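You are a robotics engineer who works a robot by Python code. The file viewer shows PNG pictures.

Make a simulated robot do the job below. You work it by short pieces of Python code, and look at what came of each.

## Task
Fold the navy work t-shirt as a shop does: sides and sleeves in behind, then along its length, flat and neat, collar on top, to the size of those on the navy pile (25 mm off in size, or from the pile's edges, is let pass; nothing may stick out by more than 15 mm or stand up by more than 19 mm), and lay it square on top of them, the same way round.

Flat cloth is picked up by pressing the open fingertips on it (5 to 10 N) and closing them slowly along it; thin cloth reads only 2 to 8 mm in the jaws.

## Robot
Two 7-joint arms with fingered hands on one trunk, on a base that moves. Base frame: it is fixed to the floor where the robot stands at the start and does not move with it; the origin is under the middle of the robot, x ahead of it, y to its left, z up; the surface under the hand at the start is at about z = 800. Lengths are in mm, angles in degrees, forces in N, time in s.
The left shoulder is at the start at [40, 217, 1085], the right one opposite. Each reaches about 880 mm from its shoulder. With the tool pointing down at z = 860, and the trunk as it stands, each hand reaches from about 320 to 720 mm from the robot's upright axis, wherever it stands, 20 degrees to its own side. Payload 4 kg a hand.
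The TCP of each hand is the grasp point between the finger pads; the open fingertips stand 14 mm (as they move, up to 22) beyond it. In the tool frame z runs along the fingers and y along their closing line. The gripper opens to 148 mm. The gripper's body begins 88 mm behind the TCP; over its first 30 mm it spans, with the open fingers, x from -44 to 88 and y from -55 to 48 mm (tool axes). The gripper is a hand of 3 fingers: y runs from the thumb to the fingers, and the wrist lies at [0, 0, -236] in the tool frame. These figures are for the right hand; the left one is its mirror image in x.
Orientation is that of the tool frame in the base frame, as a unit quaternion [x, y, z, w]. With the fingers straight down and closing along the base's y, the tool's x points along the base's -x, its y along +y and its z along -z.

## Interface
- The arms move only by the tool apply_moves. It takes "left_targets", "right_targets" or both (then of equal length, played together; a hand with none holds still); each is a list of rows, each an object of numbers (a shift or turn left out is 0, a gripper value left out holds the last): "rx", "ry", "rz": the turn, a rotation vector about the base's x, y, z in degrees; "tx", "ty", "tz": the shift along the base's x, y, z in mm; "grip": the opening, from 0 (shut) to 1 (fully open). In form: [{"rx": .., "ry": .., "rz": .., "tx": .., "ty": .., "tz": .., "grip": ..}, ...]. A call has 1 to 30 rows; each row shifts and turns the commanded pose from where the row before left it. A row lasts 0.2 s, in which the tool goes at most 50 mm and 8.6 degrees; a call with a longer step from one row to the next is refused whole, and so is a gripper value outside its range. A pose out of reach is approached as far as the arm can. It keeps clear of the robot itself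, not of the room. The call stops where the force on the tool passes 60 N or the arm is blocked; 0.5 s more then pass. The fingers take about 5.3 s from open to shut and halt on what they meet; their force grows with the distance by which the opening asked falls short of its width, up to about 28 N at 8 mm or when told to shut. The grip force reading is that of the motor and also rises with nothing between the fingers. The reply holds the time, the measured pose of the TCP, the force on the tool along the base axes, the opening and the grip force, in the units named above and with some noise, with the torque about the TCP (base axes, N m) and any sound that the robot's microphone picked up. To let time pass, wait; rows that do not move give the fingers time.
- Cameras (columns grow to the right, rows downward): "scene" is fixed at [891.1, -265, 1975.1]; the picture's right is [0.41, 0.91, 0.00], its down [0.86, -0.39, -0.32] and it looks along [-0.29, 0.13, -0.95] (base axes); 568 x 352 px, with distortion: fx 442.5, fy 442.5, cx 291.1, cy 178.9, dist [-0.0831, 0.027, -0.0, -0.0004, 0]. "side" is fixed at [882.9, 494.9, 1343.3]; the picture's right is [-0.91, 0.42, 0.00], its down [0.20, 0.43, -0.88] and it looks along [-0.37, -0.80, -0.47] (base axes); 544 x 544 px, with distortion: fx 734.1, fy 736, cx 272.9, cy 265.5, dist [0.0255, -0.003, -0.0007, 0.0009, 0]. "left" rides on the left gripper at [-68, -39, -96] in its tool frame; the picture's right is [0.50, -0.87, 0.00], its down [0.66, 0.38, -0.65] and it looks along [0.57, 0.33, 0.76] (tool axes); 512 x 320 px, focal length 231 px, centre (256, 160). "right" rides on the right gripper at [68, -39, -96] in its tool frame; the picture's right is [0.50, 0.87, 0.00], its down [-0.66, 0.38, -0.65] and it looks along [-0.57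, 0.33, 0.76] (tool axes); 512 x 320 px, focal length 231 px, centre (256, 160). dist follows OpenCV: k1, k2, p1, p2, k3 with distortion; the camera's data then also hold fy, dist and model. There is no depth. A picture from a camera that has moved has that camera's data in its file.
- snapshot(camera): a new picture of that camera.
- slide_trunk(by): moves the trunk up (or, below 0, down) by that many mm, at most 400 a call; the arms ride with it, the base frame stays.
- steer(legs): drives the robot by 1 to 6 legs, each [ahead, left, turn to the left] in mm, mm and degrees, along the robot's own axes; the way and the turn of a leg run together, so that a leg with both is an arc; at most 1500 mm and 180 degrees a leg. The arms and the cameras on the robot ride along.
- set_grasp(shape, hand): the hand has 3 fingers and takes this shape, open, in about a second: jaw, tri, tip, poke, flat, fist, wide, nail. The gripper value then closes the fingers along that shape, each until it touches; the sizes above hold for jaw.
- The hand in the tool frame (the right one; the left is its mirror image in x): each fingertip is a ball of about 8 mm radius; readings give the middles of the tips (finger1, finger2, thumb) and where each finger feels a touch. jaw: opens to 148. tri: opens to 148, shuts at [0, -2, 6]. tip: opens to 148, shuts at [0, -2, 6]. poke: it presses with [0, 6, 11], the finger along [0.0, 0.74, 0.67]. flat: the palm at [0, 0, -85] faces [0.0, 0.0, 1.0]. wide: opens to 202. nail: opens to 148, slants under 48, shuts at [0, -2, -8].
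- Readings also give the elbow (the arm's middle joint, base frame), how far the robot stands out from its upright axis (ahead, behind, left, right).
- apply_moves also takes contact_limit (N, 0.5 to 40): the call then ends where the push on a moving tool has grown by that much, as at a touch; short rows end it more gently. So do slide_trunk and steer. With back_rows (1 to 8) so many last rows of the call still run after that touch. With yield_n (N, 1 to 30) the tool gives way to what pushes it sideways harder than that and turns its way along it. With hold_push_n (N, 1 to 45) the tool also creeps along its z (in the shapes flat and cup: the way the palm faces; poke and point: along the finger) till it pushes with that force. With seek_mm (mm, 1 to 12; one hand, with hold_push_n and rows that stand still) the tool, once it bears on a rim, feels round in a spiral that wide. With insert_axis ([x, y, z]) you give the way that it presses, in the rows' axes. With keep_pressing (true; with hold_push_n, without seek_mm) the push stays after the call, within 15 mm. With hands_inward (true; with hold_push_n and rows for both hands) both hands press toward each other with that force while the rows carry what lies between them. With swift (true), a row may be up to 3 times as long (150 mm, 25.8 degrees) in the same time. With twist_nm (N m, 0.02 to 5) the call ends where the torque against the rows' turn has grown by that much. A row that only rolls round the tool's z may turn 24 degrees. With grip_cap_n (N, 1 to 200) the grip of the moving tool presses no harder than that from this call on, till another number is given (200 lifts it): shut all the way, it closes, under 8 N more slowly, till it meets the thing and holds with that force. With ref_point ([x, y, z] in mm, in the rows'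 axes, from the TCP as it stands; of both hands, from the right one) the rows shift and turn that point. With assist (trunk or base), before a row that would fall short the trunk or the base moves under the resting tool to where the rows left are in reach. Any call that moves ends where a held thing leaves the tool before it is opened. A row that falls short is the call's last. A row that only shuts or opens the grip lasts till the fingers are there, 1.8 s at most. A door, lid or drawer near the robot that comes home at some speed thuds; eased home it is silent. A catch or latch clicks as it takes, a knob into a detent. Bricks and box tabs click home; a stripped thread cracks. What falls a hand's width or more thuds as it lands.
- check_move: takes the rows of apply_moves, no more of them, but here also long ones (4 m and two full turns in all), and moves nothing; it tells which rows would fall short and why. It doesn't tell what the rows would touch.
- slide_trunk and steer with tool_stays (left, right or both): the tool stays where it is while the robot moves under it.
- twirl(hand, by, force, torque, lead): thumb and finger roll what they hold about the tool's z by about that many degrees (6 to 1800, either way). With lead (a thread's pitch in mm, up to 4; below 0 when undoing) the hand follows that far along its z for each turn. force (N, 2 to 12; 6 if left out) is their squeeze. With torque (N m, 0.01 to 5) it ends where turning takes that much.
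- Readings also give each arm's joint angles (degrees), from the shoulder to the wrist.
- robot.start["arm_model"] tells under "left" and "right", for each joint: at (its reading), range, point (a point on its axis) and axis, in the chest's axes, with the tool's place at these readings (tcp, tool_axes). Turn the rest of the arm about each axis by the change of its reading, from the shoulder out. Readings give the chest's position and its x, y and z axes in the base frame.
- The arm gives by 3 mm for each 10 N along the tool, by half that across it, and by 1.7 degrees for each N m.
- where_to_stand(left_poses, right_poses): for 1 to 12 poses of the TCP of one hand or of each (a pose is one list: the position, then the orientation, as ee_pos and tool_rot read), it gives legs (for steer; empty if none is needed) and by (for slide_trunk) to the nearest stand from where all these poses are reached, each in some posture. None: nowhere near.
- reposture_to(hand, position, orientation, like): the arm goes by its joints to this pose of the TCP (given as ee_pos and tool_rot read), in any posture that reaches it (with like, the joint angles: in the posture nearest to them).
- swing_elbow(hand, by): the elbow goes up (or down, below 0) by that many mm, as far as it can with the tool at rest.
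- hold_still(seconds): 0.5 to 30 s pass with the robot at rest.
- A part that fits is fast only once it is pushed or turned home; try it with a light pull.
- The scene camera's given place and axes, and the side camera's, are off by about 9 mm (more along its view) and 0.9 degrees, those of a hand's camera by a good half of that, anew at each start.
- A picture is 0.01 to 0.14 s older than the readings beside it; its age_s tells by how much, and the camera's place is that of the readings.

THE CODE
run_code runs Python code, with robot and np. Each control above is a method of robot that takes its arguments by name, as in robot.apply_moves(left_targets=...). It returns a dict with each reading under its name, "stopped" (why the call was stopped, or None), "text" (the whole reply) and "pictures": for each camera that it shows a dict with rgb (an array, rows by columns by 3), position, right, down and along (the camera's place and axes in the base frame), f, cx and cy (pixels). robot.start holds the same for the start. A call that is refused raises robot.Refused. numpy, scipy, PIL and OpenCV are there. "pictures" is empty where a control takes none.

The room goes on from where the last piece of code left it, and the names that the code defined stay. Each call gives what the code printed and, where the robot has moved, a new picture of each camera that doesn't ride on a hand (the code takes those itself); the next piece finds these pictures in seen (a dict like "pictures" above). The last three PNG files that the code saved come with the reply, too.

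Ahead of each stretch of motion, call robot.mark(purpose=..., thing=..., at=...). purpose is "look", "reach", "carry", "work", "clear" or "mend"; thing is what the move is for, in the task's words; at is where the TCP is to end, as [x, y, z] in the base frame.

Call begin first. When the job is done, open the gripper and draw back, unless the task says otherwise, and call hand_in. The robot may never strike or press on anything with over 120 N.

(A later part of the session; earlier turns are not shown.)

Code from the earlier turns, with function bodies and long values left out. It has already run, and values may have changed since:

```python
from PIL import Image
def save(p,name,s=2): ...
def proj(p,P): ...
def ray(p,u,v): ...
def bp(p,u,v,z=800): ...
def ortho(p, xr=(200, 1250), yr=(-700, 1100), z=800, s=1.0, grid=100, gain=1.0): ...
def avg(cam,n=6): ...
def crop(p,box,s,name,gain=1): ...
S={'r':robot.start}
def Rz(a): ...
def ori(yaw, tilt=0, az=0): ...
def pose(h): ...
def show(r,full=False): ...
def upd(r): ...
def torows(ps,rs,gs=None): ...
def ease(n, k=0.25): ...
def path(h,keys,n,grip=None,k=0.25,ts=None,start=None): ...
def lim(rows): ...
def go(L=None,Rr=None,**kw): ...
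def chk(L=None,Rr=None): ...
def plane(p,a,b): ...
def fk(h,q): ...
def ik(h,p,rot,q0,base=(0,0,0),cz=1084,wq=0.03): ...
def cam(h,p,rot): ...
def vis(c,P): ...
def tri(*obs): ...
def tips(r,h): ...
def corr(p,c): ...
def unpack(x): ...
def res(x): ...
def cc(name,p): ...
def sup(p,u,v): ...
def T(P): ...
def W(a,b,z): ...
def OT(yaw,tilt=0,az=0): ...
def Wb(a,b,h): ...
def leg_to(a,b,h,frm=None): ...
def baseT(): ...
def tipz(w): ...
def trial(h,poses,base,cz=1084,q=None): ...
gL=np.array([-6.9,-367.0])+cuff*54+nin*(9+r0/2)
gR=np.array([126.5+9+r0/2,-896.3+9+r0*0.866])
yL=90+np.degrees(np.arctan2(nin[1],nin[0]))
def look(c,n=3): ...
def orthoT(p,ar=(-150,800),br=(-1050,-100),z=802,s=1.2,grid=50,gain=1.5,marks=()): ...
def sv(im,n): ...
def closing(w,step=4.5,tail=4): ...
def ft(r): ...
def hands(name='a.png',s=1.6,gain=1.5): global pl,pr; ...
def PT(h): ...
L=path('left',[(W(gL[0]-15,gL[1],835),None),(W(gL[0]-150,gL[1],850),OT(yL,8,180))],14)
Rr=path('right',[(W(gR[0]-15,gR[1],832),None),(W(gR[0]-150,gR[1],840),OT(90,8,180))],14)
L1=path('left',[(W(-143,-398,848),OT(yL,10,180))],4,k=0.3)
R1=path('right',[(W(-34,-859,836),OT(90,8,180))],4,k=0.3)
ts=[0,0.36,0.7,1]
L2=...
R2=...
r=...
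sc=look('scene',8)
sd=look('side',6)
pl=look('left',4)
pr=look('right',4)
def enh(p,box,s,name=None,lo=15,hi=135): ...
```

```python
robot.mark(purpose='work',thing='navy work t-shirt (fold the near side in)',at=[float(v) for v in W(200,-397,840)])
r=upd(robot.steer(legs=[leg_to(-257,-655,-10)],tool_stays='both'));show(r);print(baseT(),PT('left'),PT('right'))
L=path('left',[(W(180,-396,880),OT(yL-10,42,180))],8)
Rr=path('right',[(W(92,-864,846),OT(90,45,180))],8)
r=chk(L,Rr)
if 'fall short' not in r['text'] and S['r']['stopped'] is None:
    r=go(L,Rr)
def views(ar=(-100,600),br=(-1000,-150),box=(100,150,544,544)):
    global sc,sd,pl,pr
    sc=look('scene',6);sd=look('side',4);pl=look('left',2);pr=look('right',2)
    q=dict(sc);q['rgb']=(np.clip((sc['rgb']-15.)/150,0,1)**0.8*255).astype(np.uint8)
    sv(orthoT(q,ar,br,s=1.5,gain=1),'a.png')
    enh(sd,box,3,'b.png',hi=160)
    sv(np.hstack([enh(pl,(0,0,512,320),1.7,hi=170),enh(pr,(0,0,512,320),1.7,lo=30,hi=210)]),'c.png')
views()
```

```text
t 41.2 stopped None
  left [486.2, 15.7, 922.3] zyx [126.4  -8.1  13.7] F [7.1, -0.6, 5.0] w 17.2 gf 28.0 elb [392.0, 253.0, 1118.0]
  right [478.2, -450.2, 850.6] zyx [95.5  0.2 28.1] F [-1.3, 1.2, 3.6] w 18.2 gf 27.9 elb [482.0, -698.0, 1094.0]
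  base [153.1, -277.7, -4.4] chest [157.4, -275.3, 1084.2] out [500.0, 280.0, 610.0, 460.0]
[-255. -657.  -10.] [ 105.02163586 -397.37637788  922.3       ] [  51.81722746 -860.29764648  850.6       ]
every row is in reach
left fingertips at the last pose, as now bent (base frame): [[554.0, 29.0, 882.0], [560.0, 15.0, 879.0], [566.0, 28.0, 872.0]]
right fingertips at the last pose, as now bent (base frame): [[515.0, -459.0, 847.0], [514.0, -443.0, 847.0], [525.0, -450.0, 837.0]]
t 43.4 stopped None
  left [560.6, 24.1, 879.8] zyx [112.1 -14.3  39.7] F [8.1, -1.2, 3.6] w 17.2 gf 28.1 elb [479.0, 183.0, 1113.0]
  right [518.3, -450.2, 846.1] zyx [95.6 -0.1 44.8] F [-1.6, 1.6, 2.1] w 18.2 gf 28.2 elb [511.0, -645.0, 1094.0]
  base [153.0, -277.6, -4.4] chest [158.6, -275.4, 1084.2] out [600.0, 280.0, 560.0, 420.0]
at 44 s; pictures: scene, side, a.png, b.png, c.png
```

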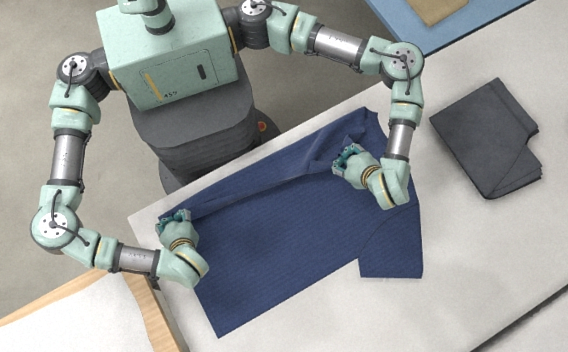

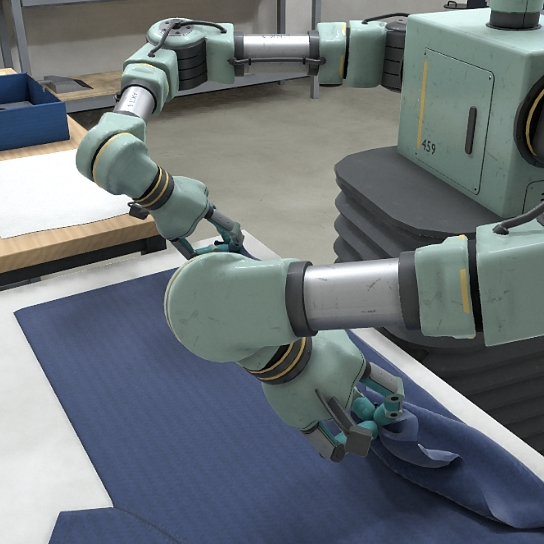

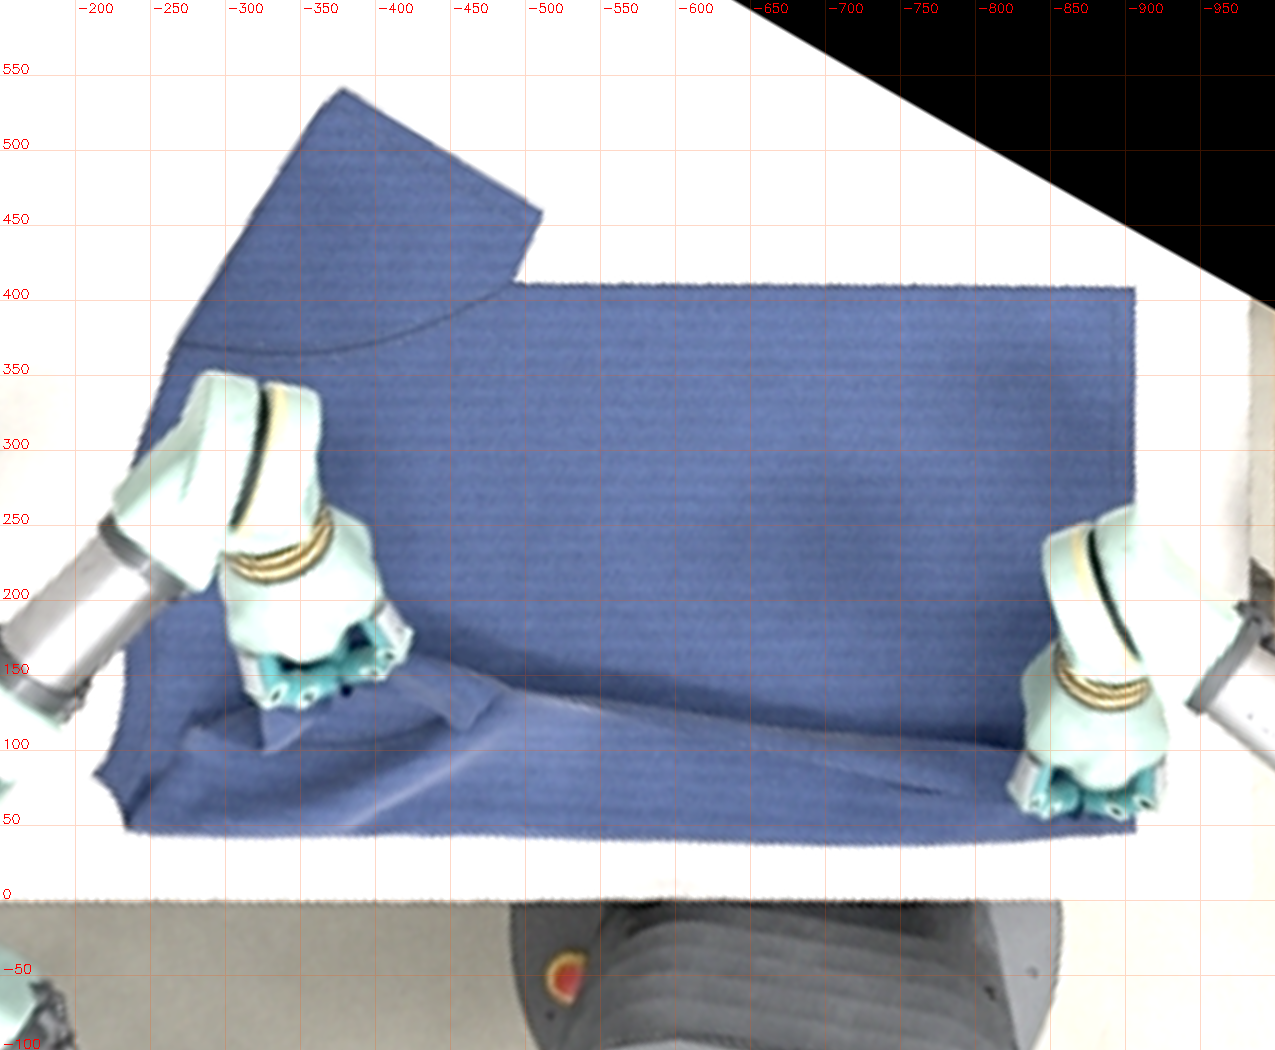

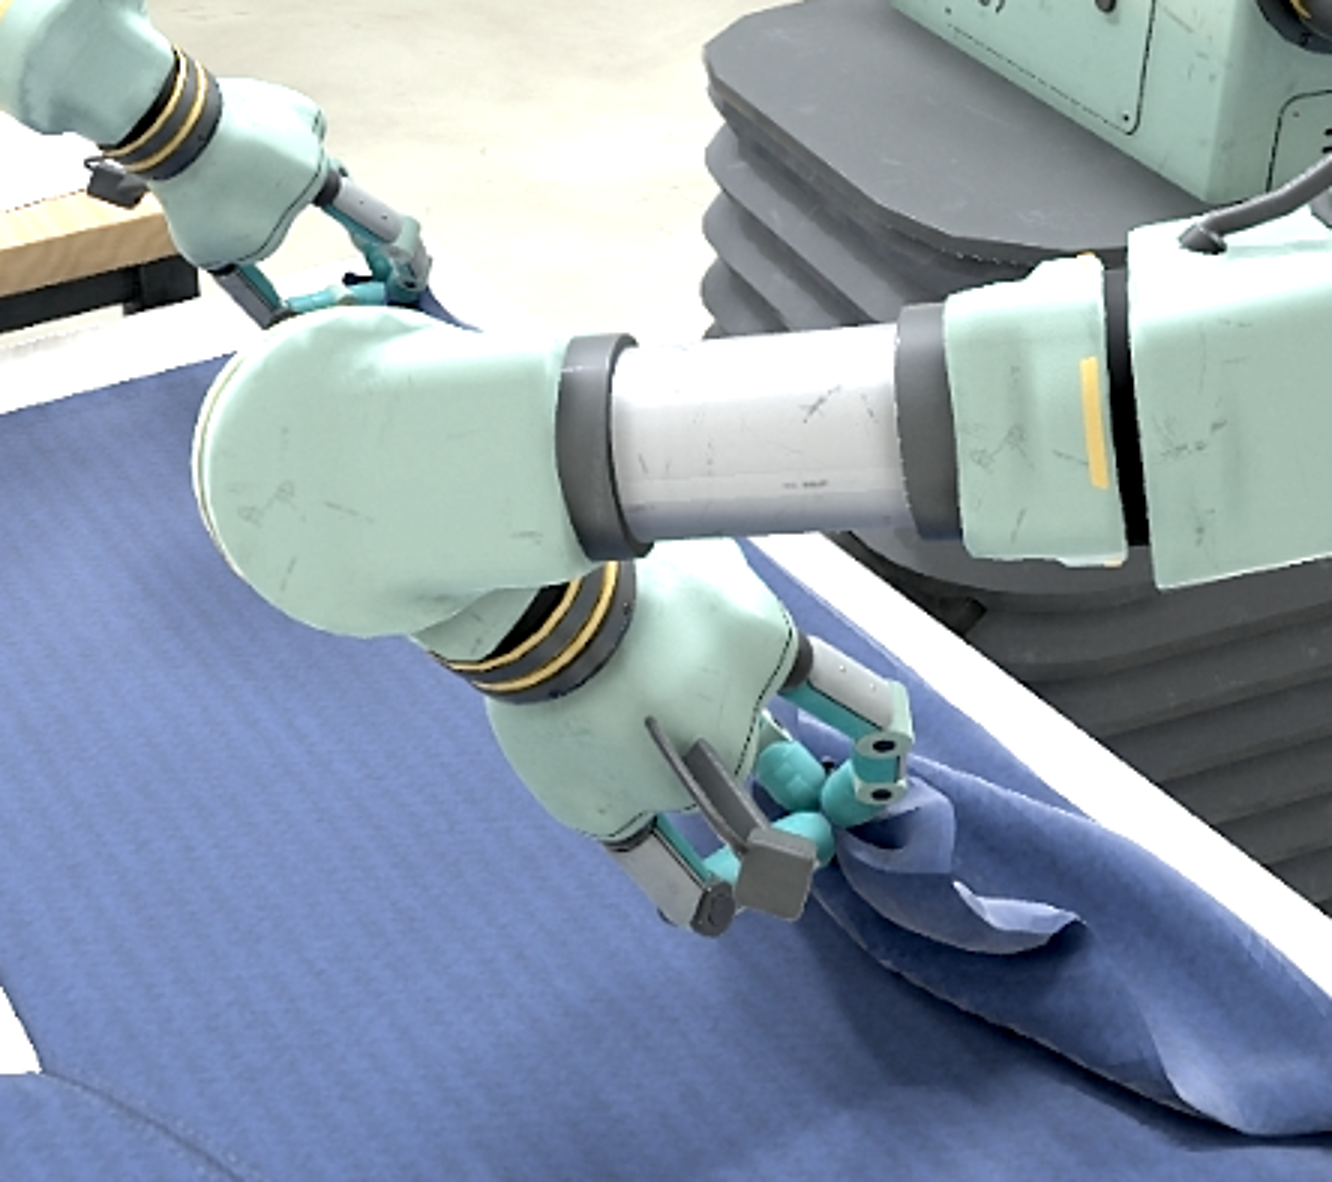

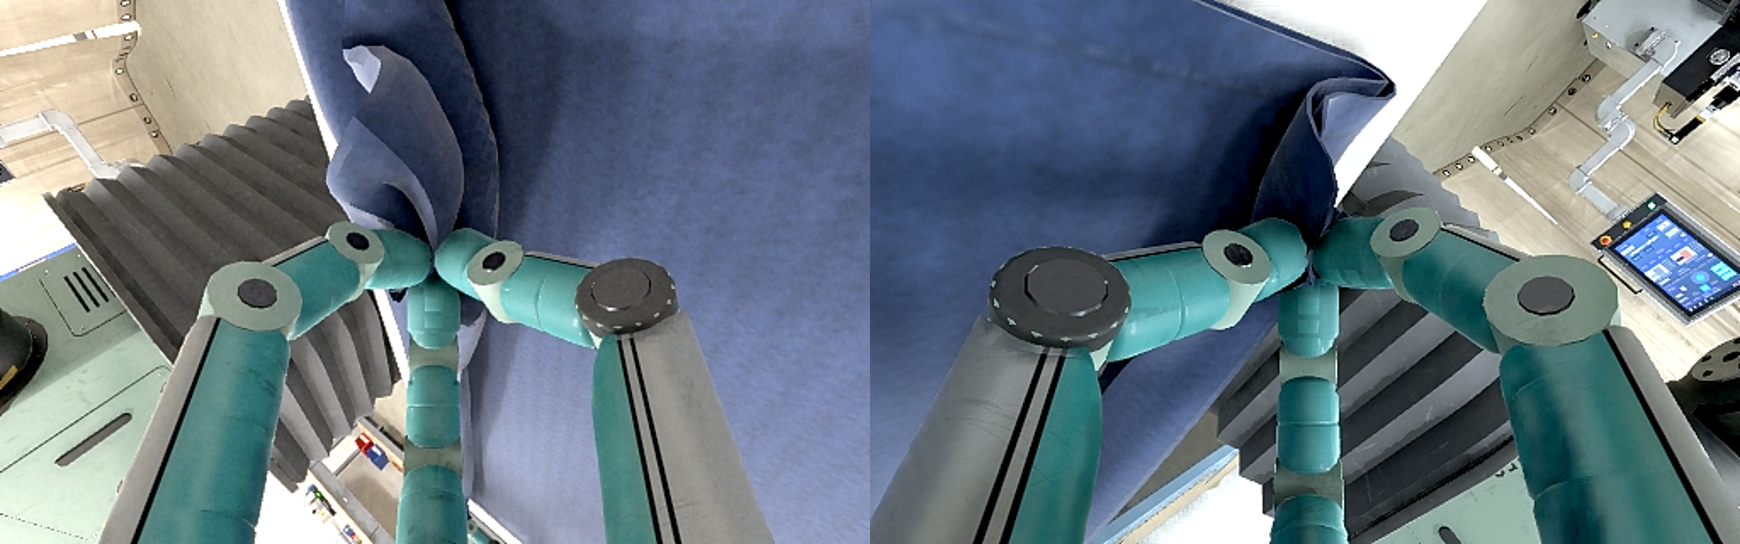

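```python
TR2s,TR2d,TR2base=sc,sd,list(S['r']['robot x, y, heading'])
robot.mark(purpose='mend',thing='navy work t-shirt (near fold rolled in too far)',at=[float(v) for v in W(60,-397,945)])
L=path('left',[(W(62,-397,945),OT(yL-10,45,180))],7)
Rr=path('right',[(W(40,-864,850),OT(90,48,180))],7)
r=chk(L,Rr)
if 'fall short' not in r['text']:
    r=go(L,Rr);views()
```

```text
every row is in reach
left fingertips at the last pose, as now bent (base frame): [[436.0, 17.0, 948.0], [443.0, 3.0, 944.0], [449.0, 16.0, 937.0]]
right fingertips at the last pose, as now bent (base frame): [[463.0, -464.0, 852.0], [463.0, -448.0, 851.0], [473.0, -455.0, 841.0]]
t 46.0 stopped None
  left [444.0, 12.4, 945.2] zyx [111.5 -15.7  43.2] F [8.8, -1.8, 3.1] w 17.2 gf 28.4 elb [419.0, 235.0, 1118.0]
  right [467.1, -455.0, 849.9] zyx [95.5 -0.  48. ] F [-0.5, 1.3, 2.9] w 18.2 gf 28.1 elb [498.0, -671.0, 1082.0]
  base [153.0, -277.6, -4.4] chest [158.1, -275.4, 1084.2] out [560.0, 280.0, 600.0, 440.0]
at 46 s; pictures: scene, side, a.png, b.png, c.png
```

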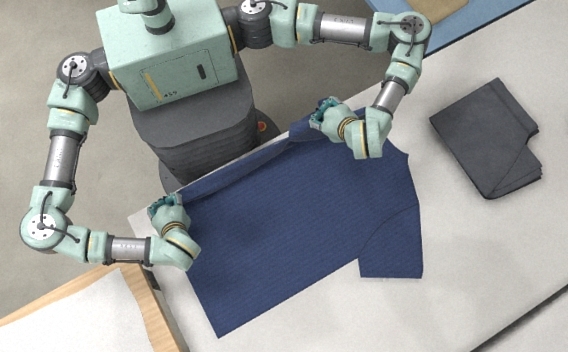

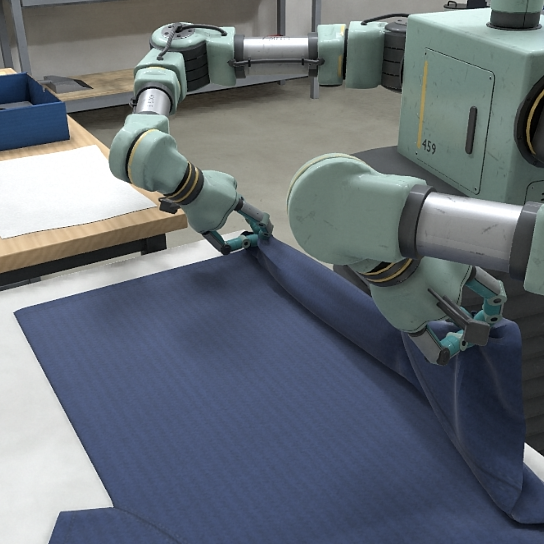

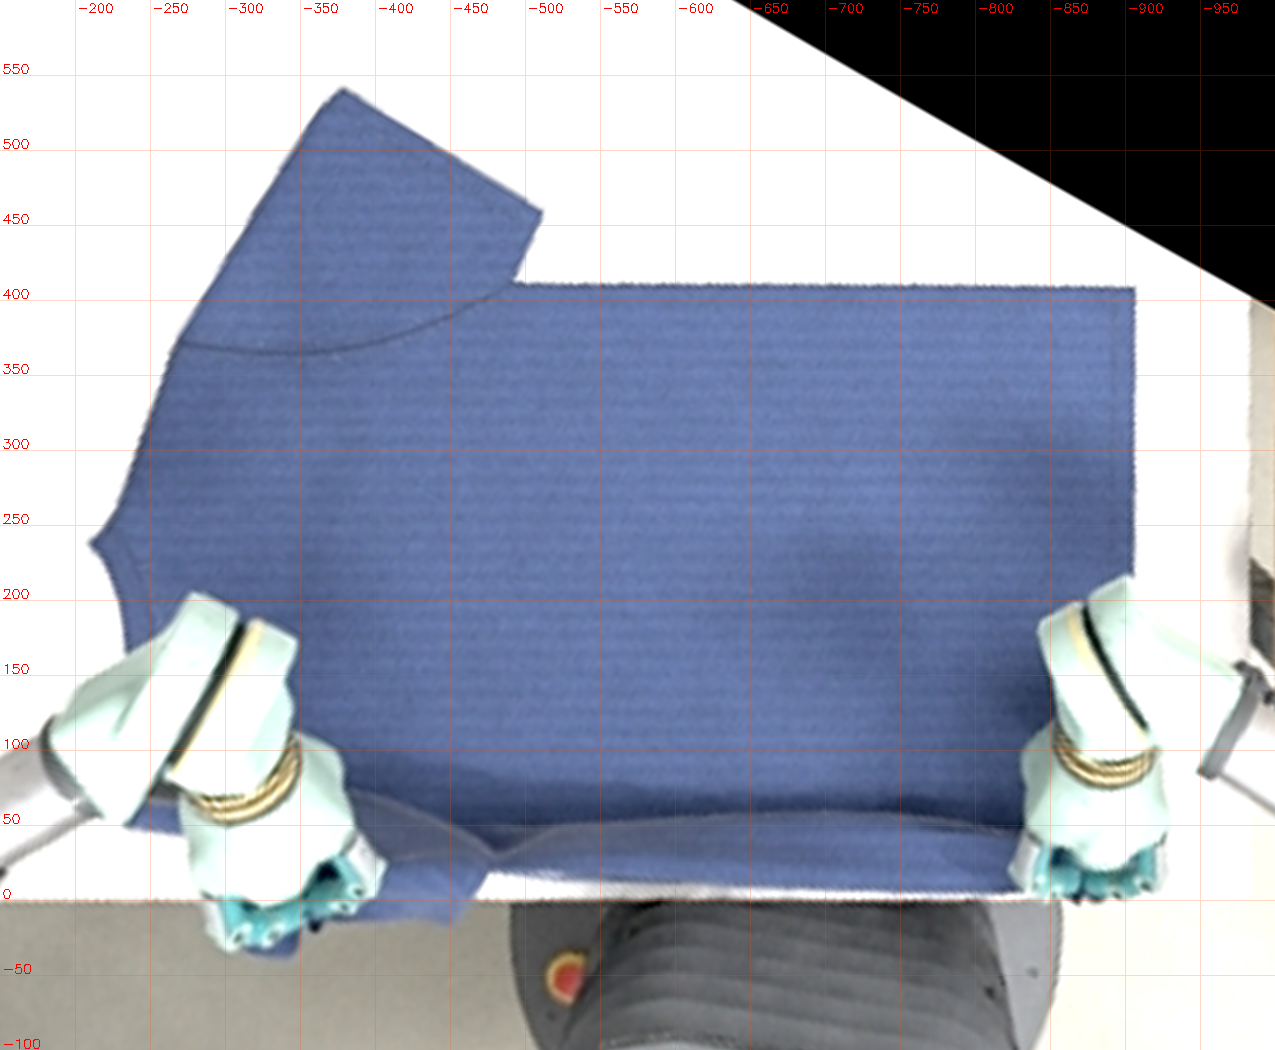

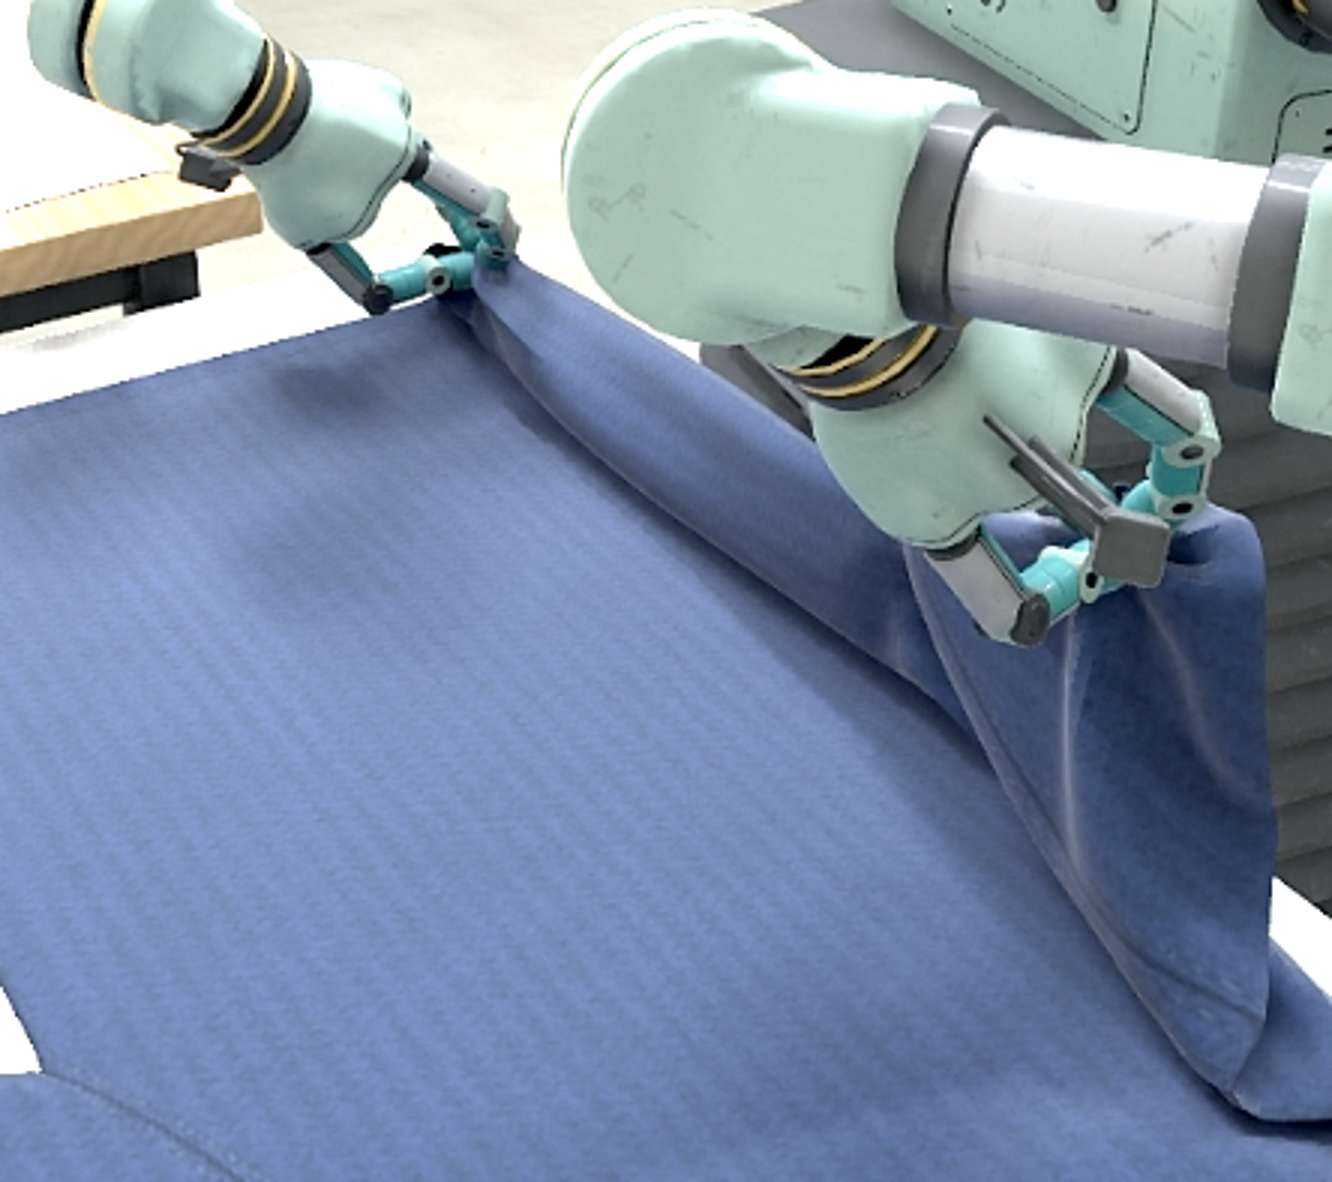

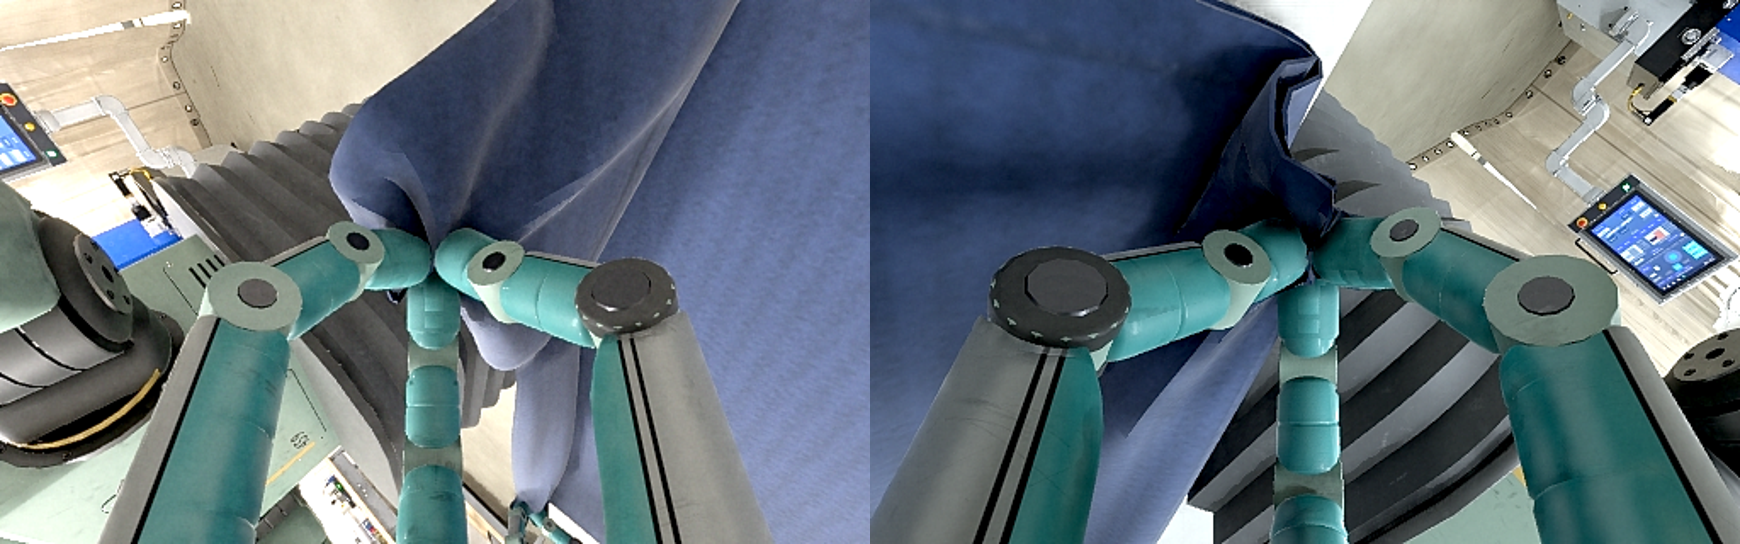

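```python
L=path('left',[(W(0,-402,962),OT(yL-10,45,180))],4)
Rr=path('right',[(W(38,-864,850),OT(90,48,180))],4)
r=chk(L,Rr)
if 'fall short' not in r['text']:
    r=go(L,Rr);views()
```

```text
every row is in reach
left fingertips at the last pose, as now bent (base frame): [[374.0, 5.0, 965.0], [381.0, -9.0, 961.0], [387.0, 4.0, 954.0]]
right fingertips at the last pose, as now bent (base frame): [[461.0, -464.0, 852.0], [460.0, -448.0, 851.0], [470.0, -455.0, 841.0]]
t 47.6 stopped None
  left [381.8, 0.4, 961.6] zyx [111.6 -15.2  42.7] F [8.9, -1.4, 2.8] w 17.2 gf 28.1 elb [395.0, 252.0, 1111.0]
  right [464.8, -454.7, 850.0] zyx [95.5 -0.  48. ] F [-1.0, 1.2, 3.0] w 18.2 gf 27.8 elb [498.0, -672.0, 1081.0]
  base [153.0, -277.6, -4.4] chest [157.8, -275.4, 1084.2] out [560.0, 280.0, 610.0, 440.0]
at 48 s; pictures: scene, side, a.png, b.png, c.png
```

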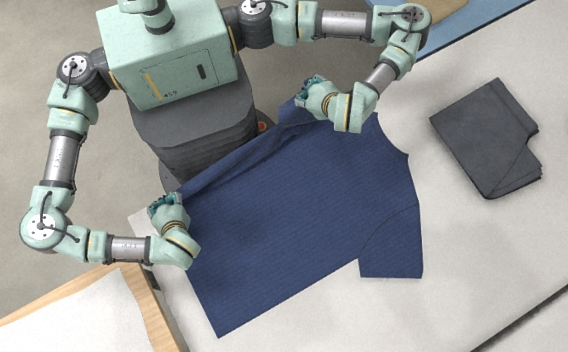

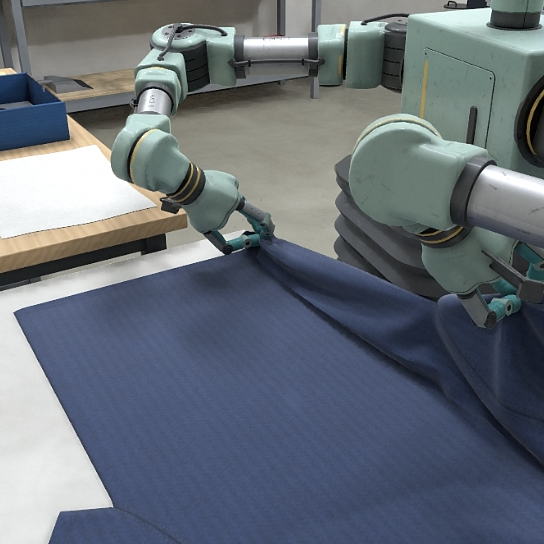

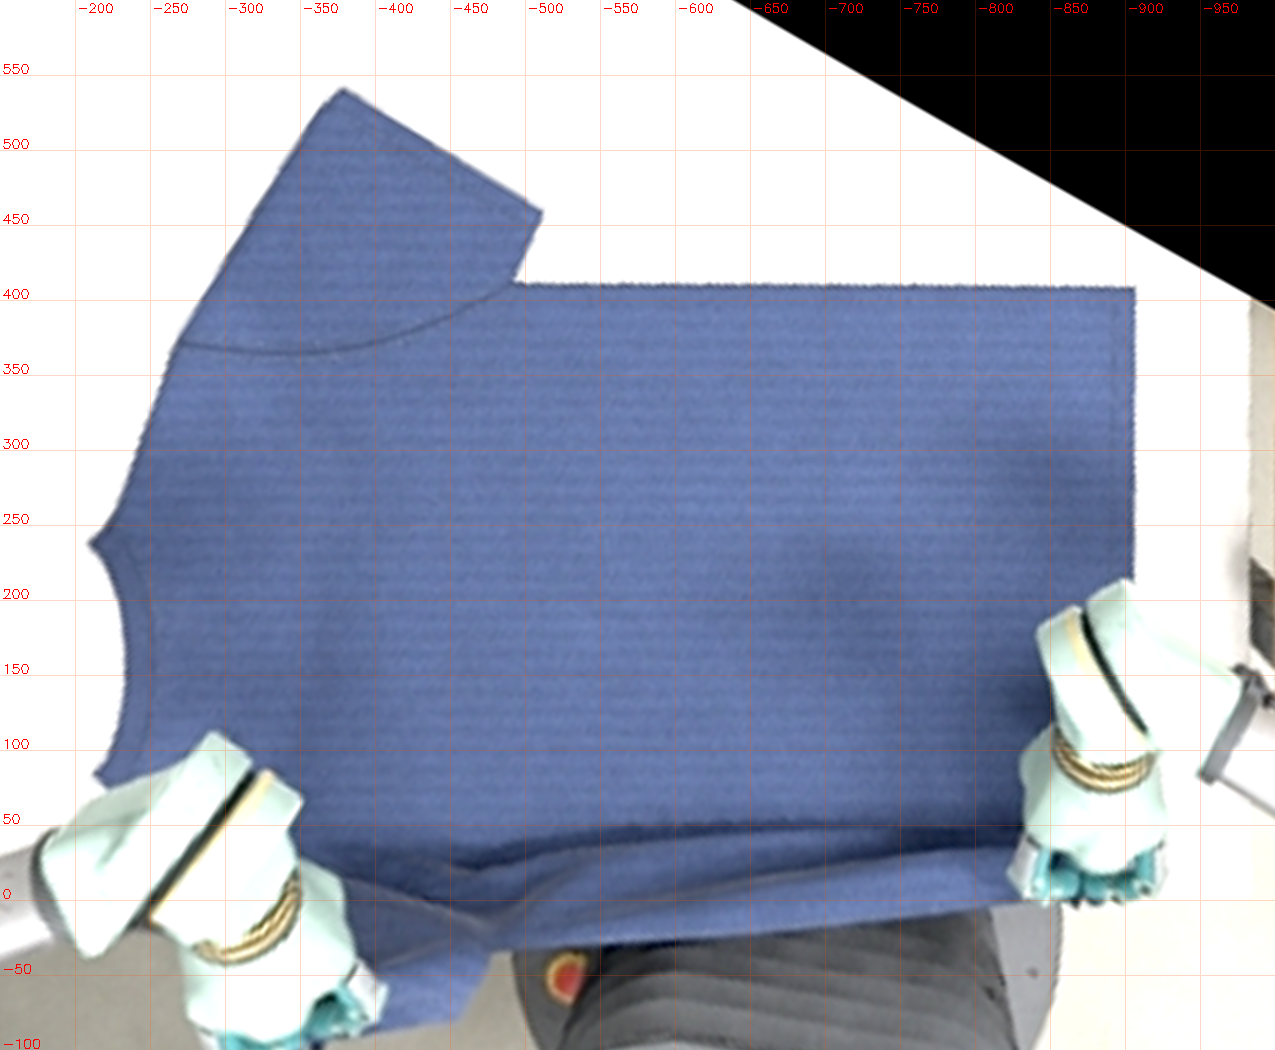

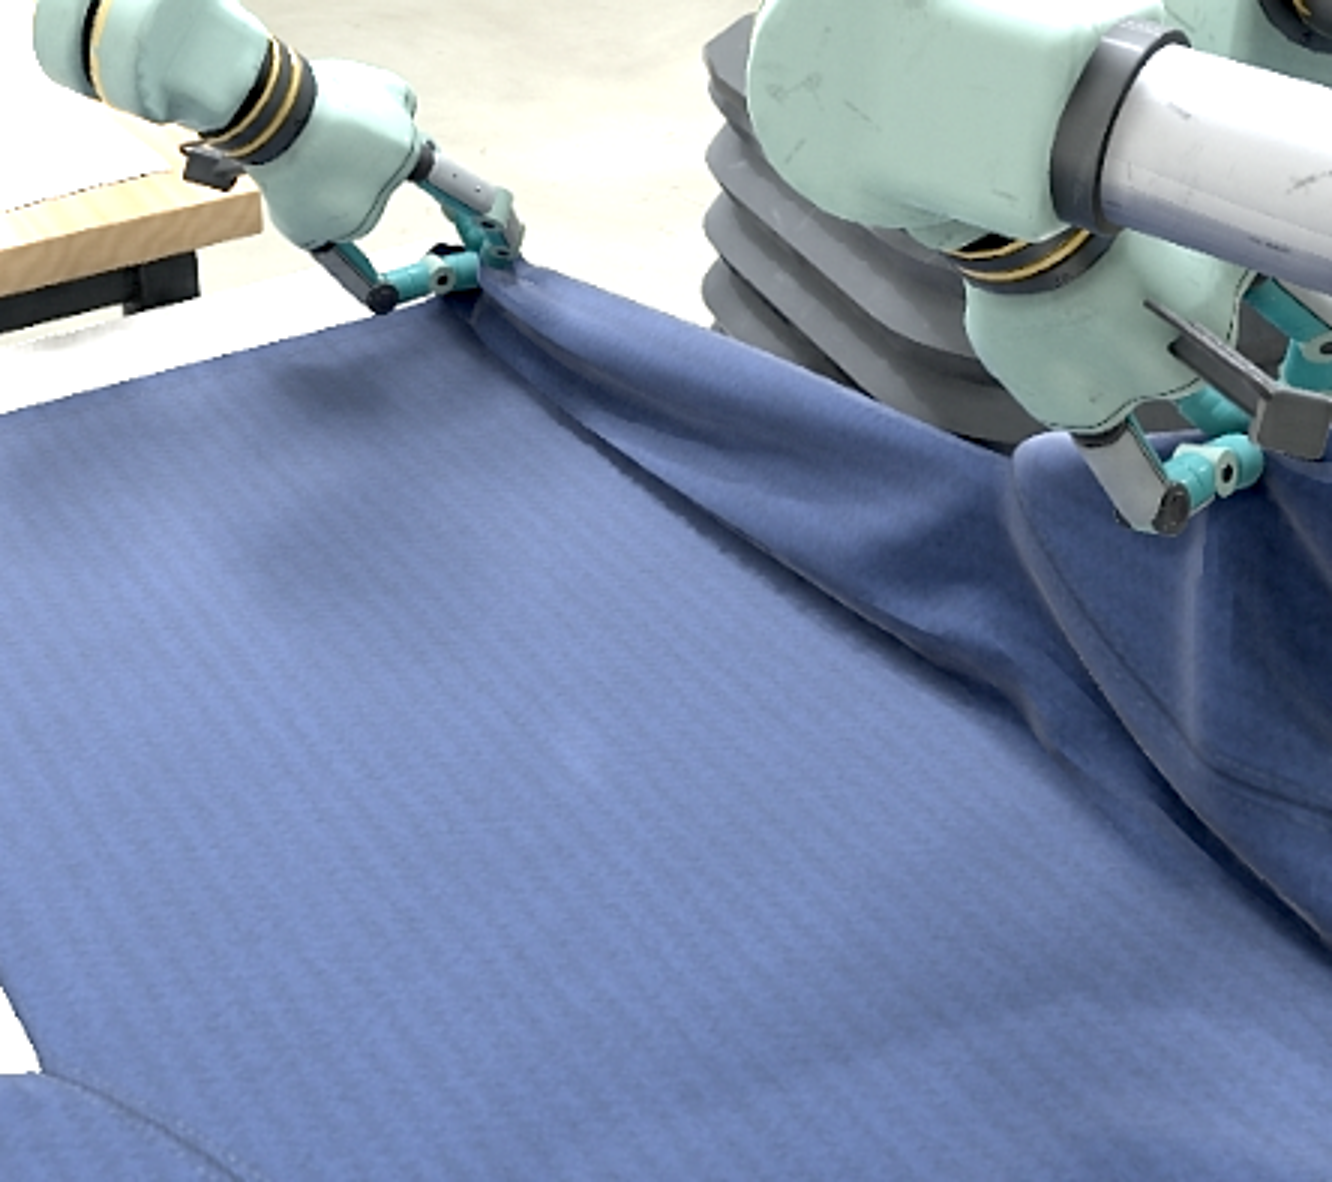

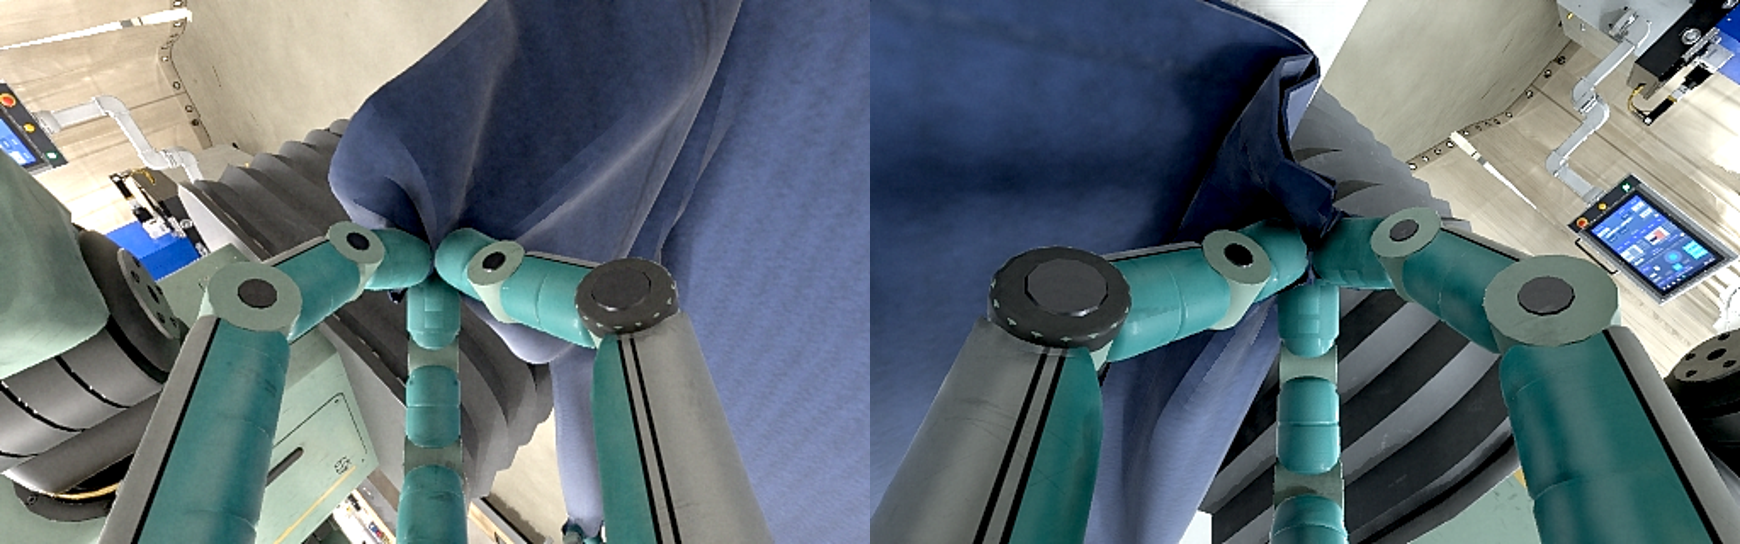

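```python
robot.mark(purpose='work',thing='navy work t-shirt (fold the near side in)',at=[float(v) for v in W(158,-398,858)])
L=path('left',[(W(55,-400,938),OT(yL-10,48,180)),(W(158,-398,858),OT(yL-10,55,180))],9,ts=[0,0.33,1])
Rr=path('right',[(W(45,-864,849),OT(90,50,180)),(W(64,-864,846),OT(90,55,180))],9,ts=[0,0.33,1])
r=chk(L,Rr)
if 'fall short' not in r['text']:
    r=go(L,Rr);views()
```

```text
every row is in reach
left fingertips at the last pose, as now bent (base frame): [[532.0, 25.0, 863.0], [538.0, 11.0, 858.0], [543.0, 24.0, 850.0]]
right fingertips at the last pose, as now bent (base frame): [[487.0, -462.0, 849.0], [486.0, -446.0, 848.0], [495.0, -453.0, 836.0]]
t 50.7 stopped None
  left [539.3, 20.2, 857.8] zyx [108.7 -18.   52.8] F [9.2, -2.2, 3.1] w 17.2 gf 28.0 elb [496.0, 165.0, 1092.0]
  right [490.8, -453.3, 845.7] zyx [95.5 -0.  54.9] F [-1.0, 1.3, 2.2] w 18.2 gf 27.7 elb [514.0, -639.0, 1082.0]
  base [153.0, -277.6, -4.4] chest [158.7, -275.5, 1084.2] out [610.0, 280.0, 540.0, 410.0]
at 52 s; pictures: scene, side, a.png, b.png, c.png
```

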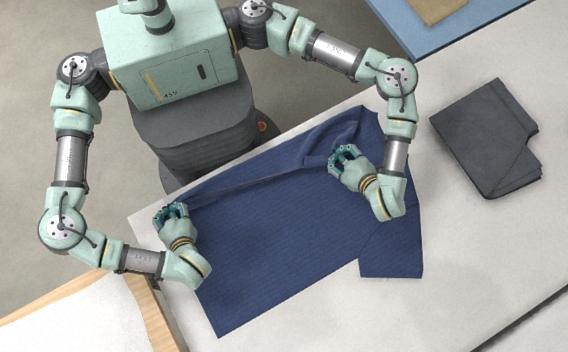

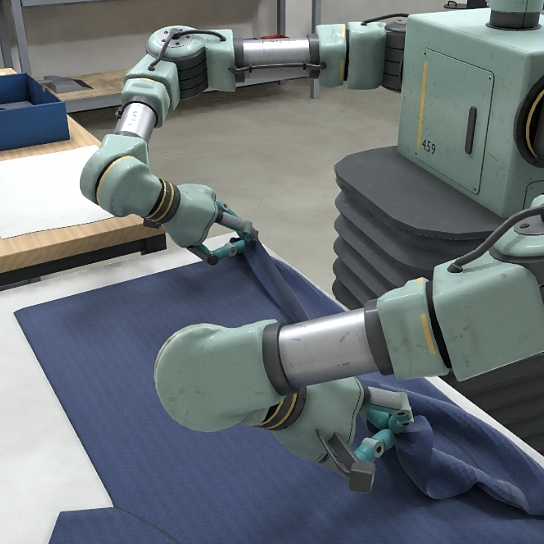

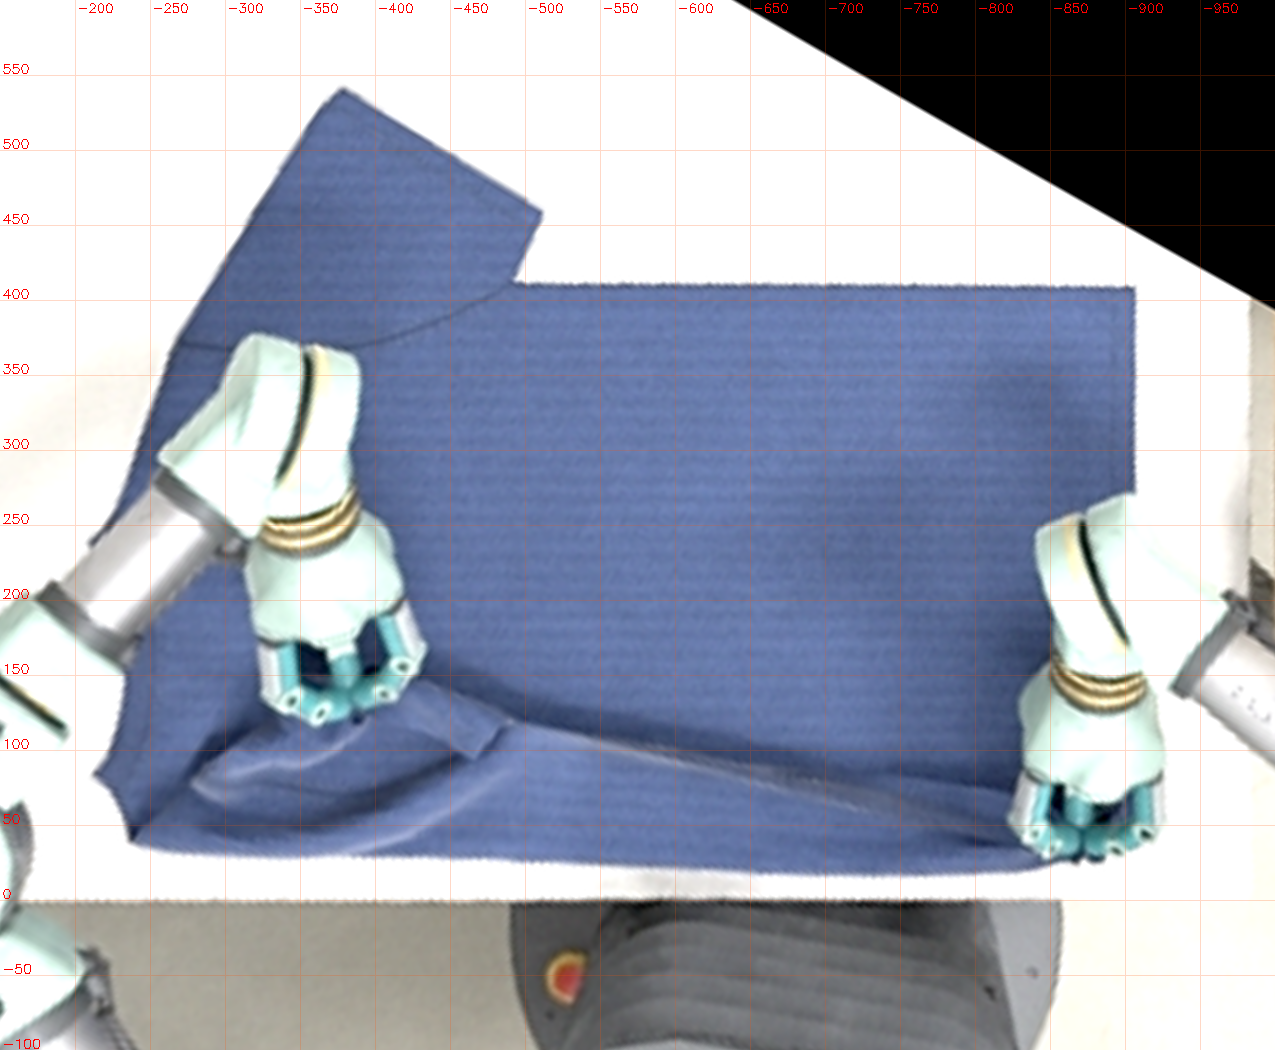

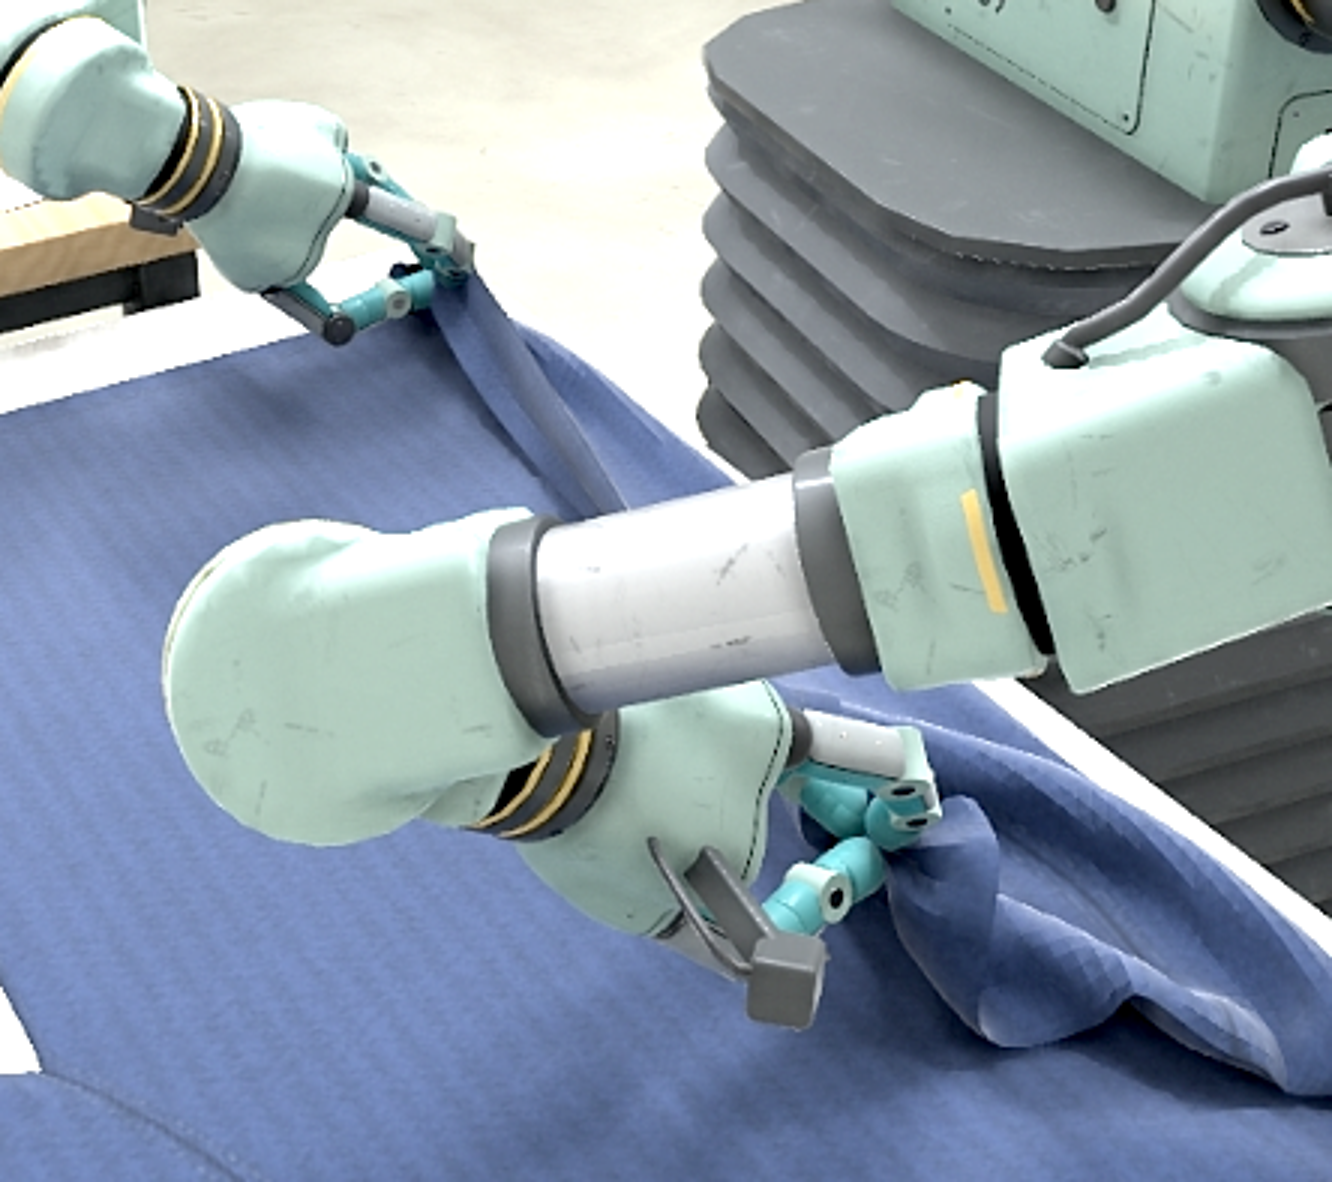

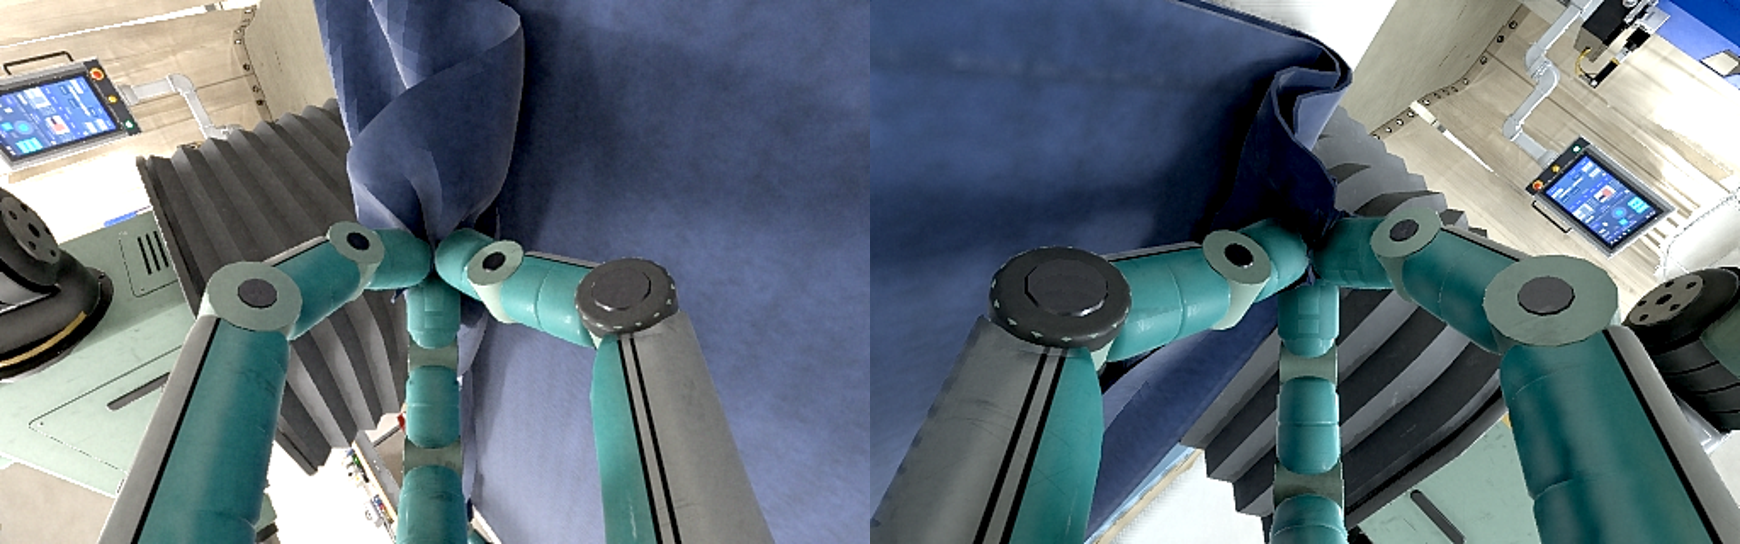

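```python
L=path('left',[(W(200,-396,842),OT(yL-5,55,180))],4)
Rr=path('right',[(W(85,-868,840),OT(90,55,180))],4)
r=chk(L,Rr)
if 'fall short' not in r['text']:
    r=go(L,Rr);views()
```

```text
every row is in reach
left fingertips at the last pose, as now bent (base frame): [[573.0, 30.0, 847.0], [580.0, 17.0, 841.0], [584.0, 31.0, 834.0]]
right fingertips at the last pose, as now bent (base frame): [[508.0, -463.0, 843.0], [507.0, -447.0, 842.0], [516.0, -454.0, 831.0]]
t 53.1 stopped None
  left [580.6, 26.6, 842.2] zyx [111.7 -21.7  51.8] F [8.4, -2.8, 3.0] w 17.2 gf 28.5 elb [523.0, 126.0, 1091.0]
  right [512.2, -454.4, 840.5] zyx [95.5  0.1 54.9] F [-1.2, 1.9, 1.9] w 18.2 gf 28.2 elb [520.0, -623.0, 1085.0]
  base [153.0, -277.6, -4.4] chest [159.0, -275.6, 1084.2] out [650.0, 280.0, 510.0, 400.0]
at 53 s; pictures: scene, side, a.png, b.png, c.png
```

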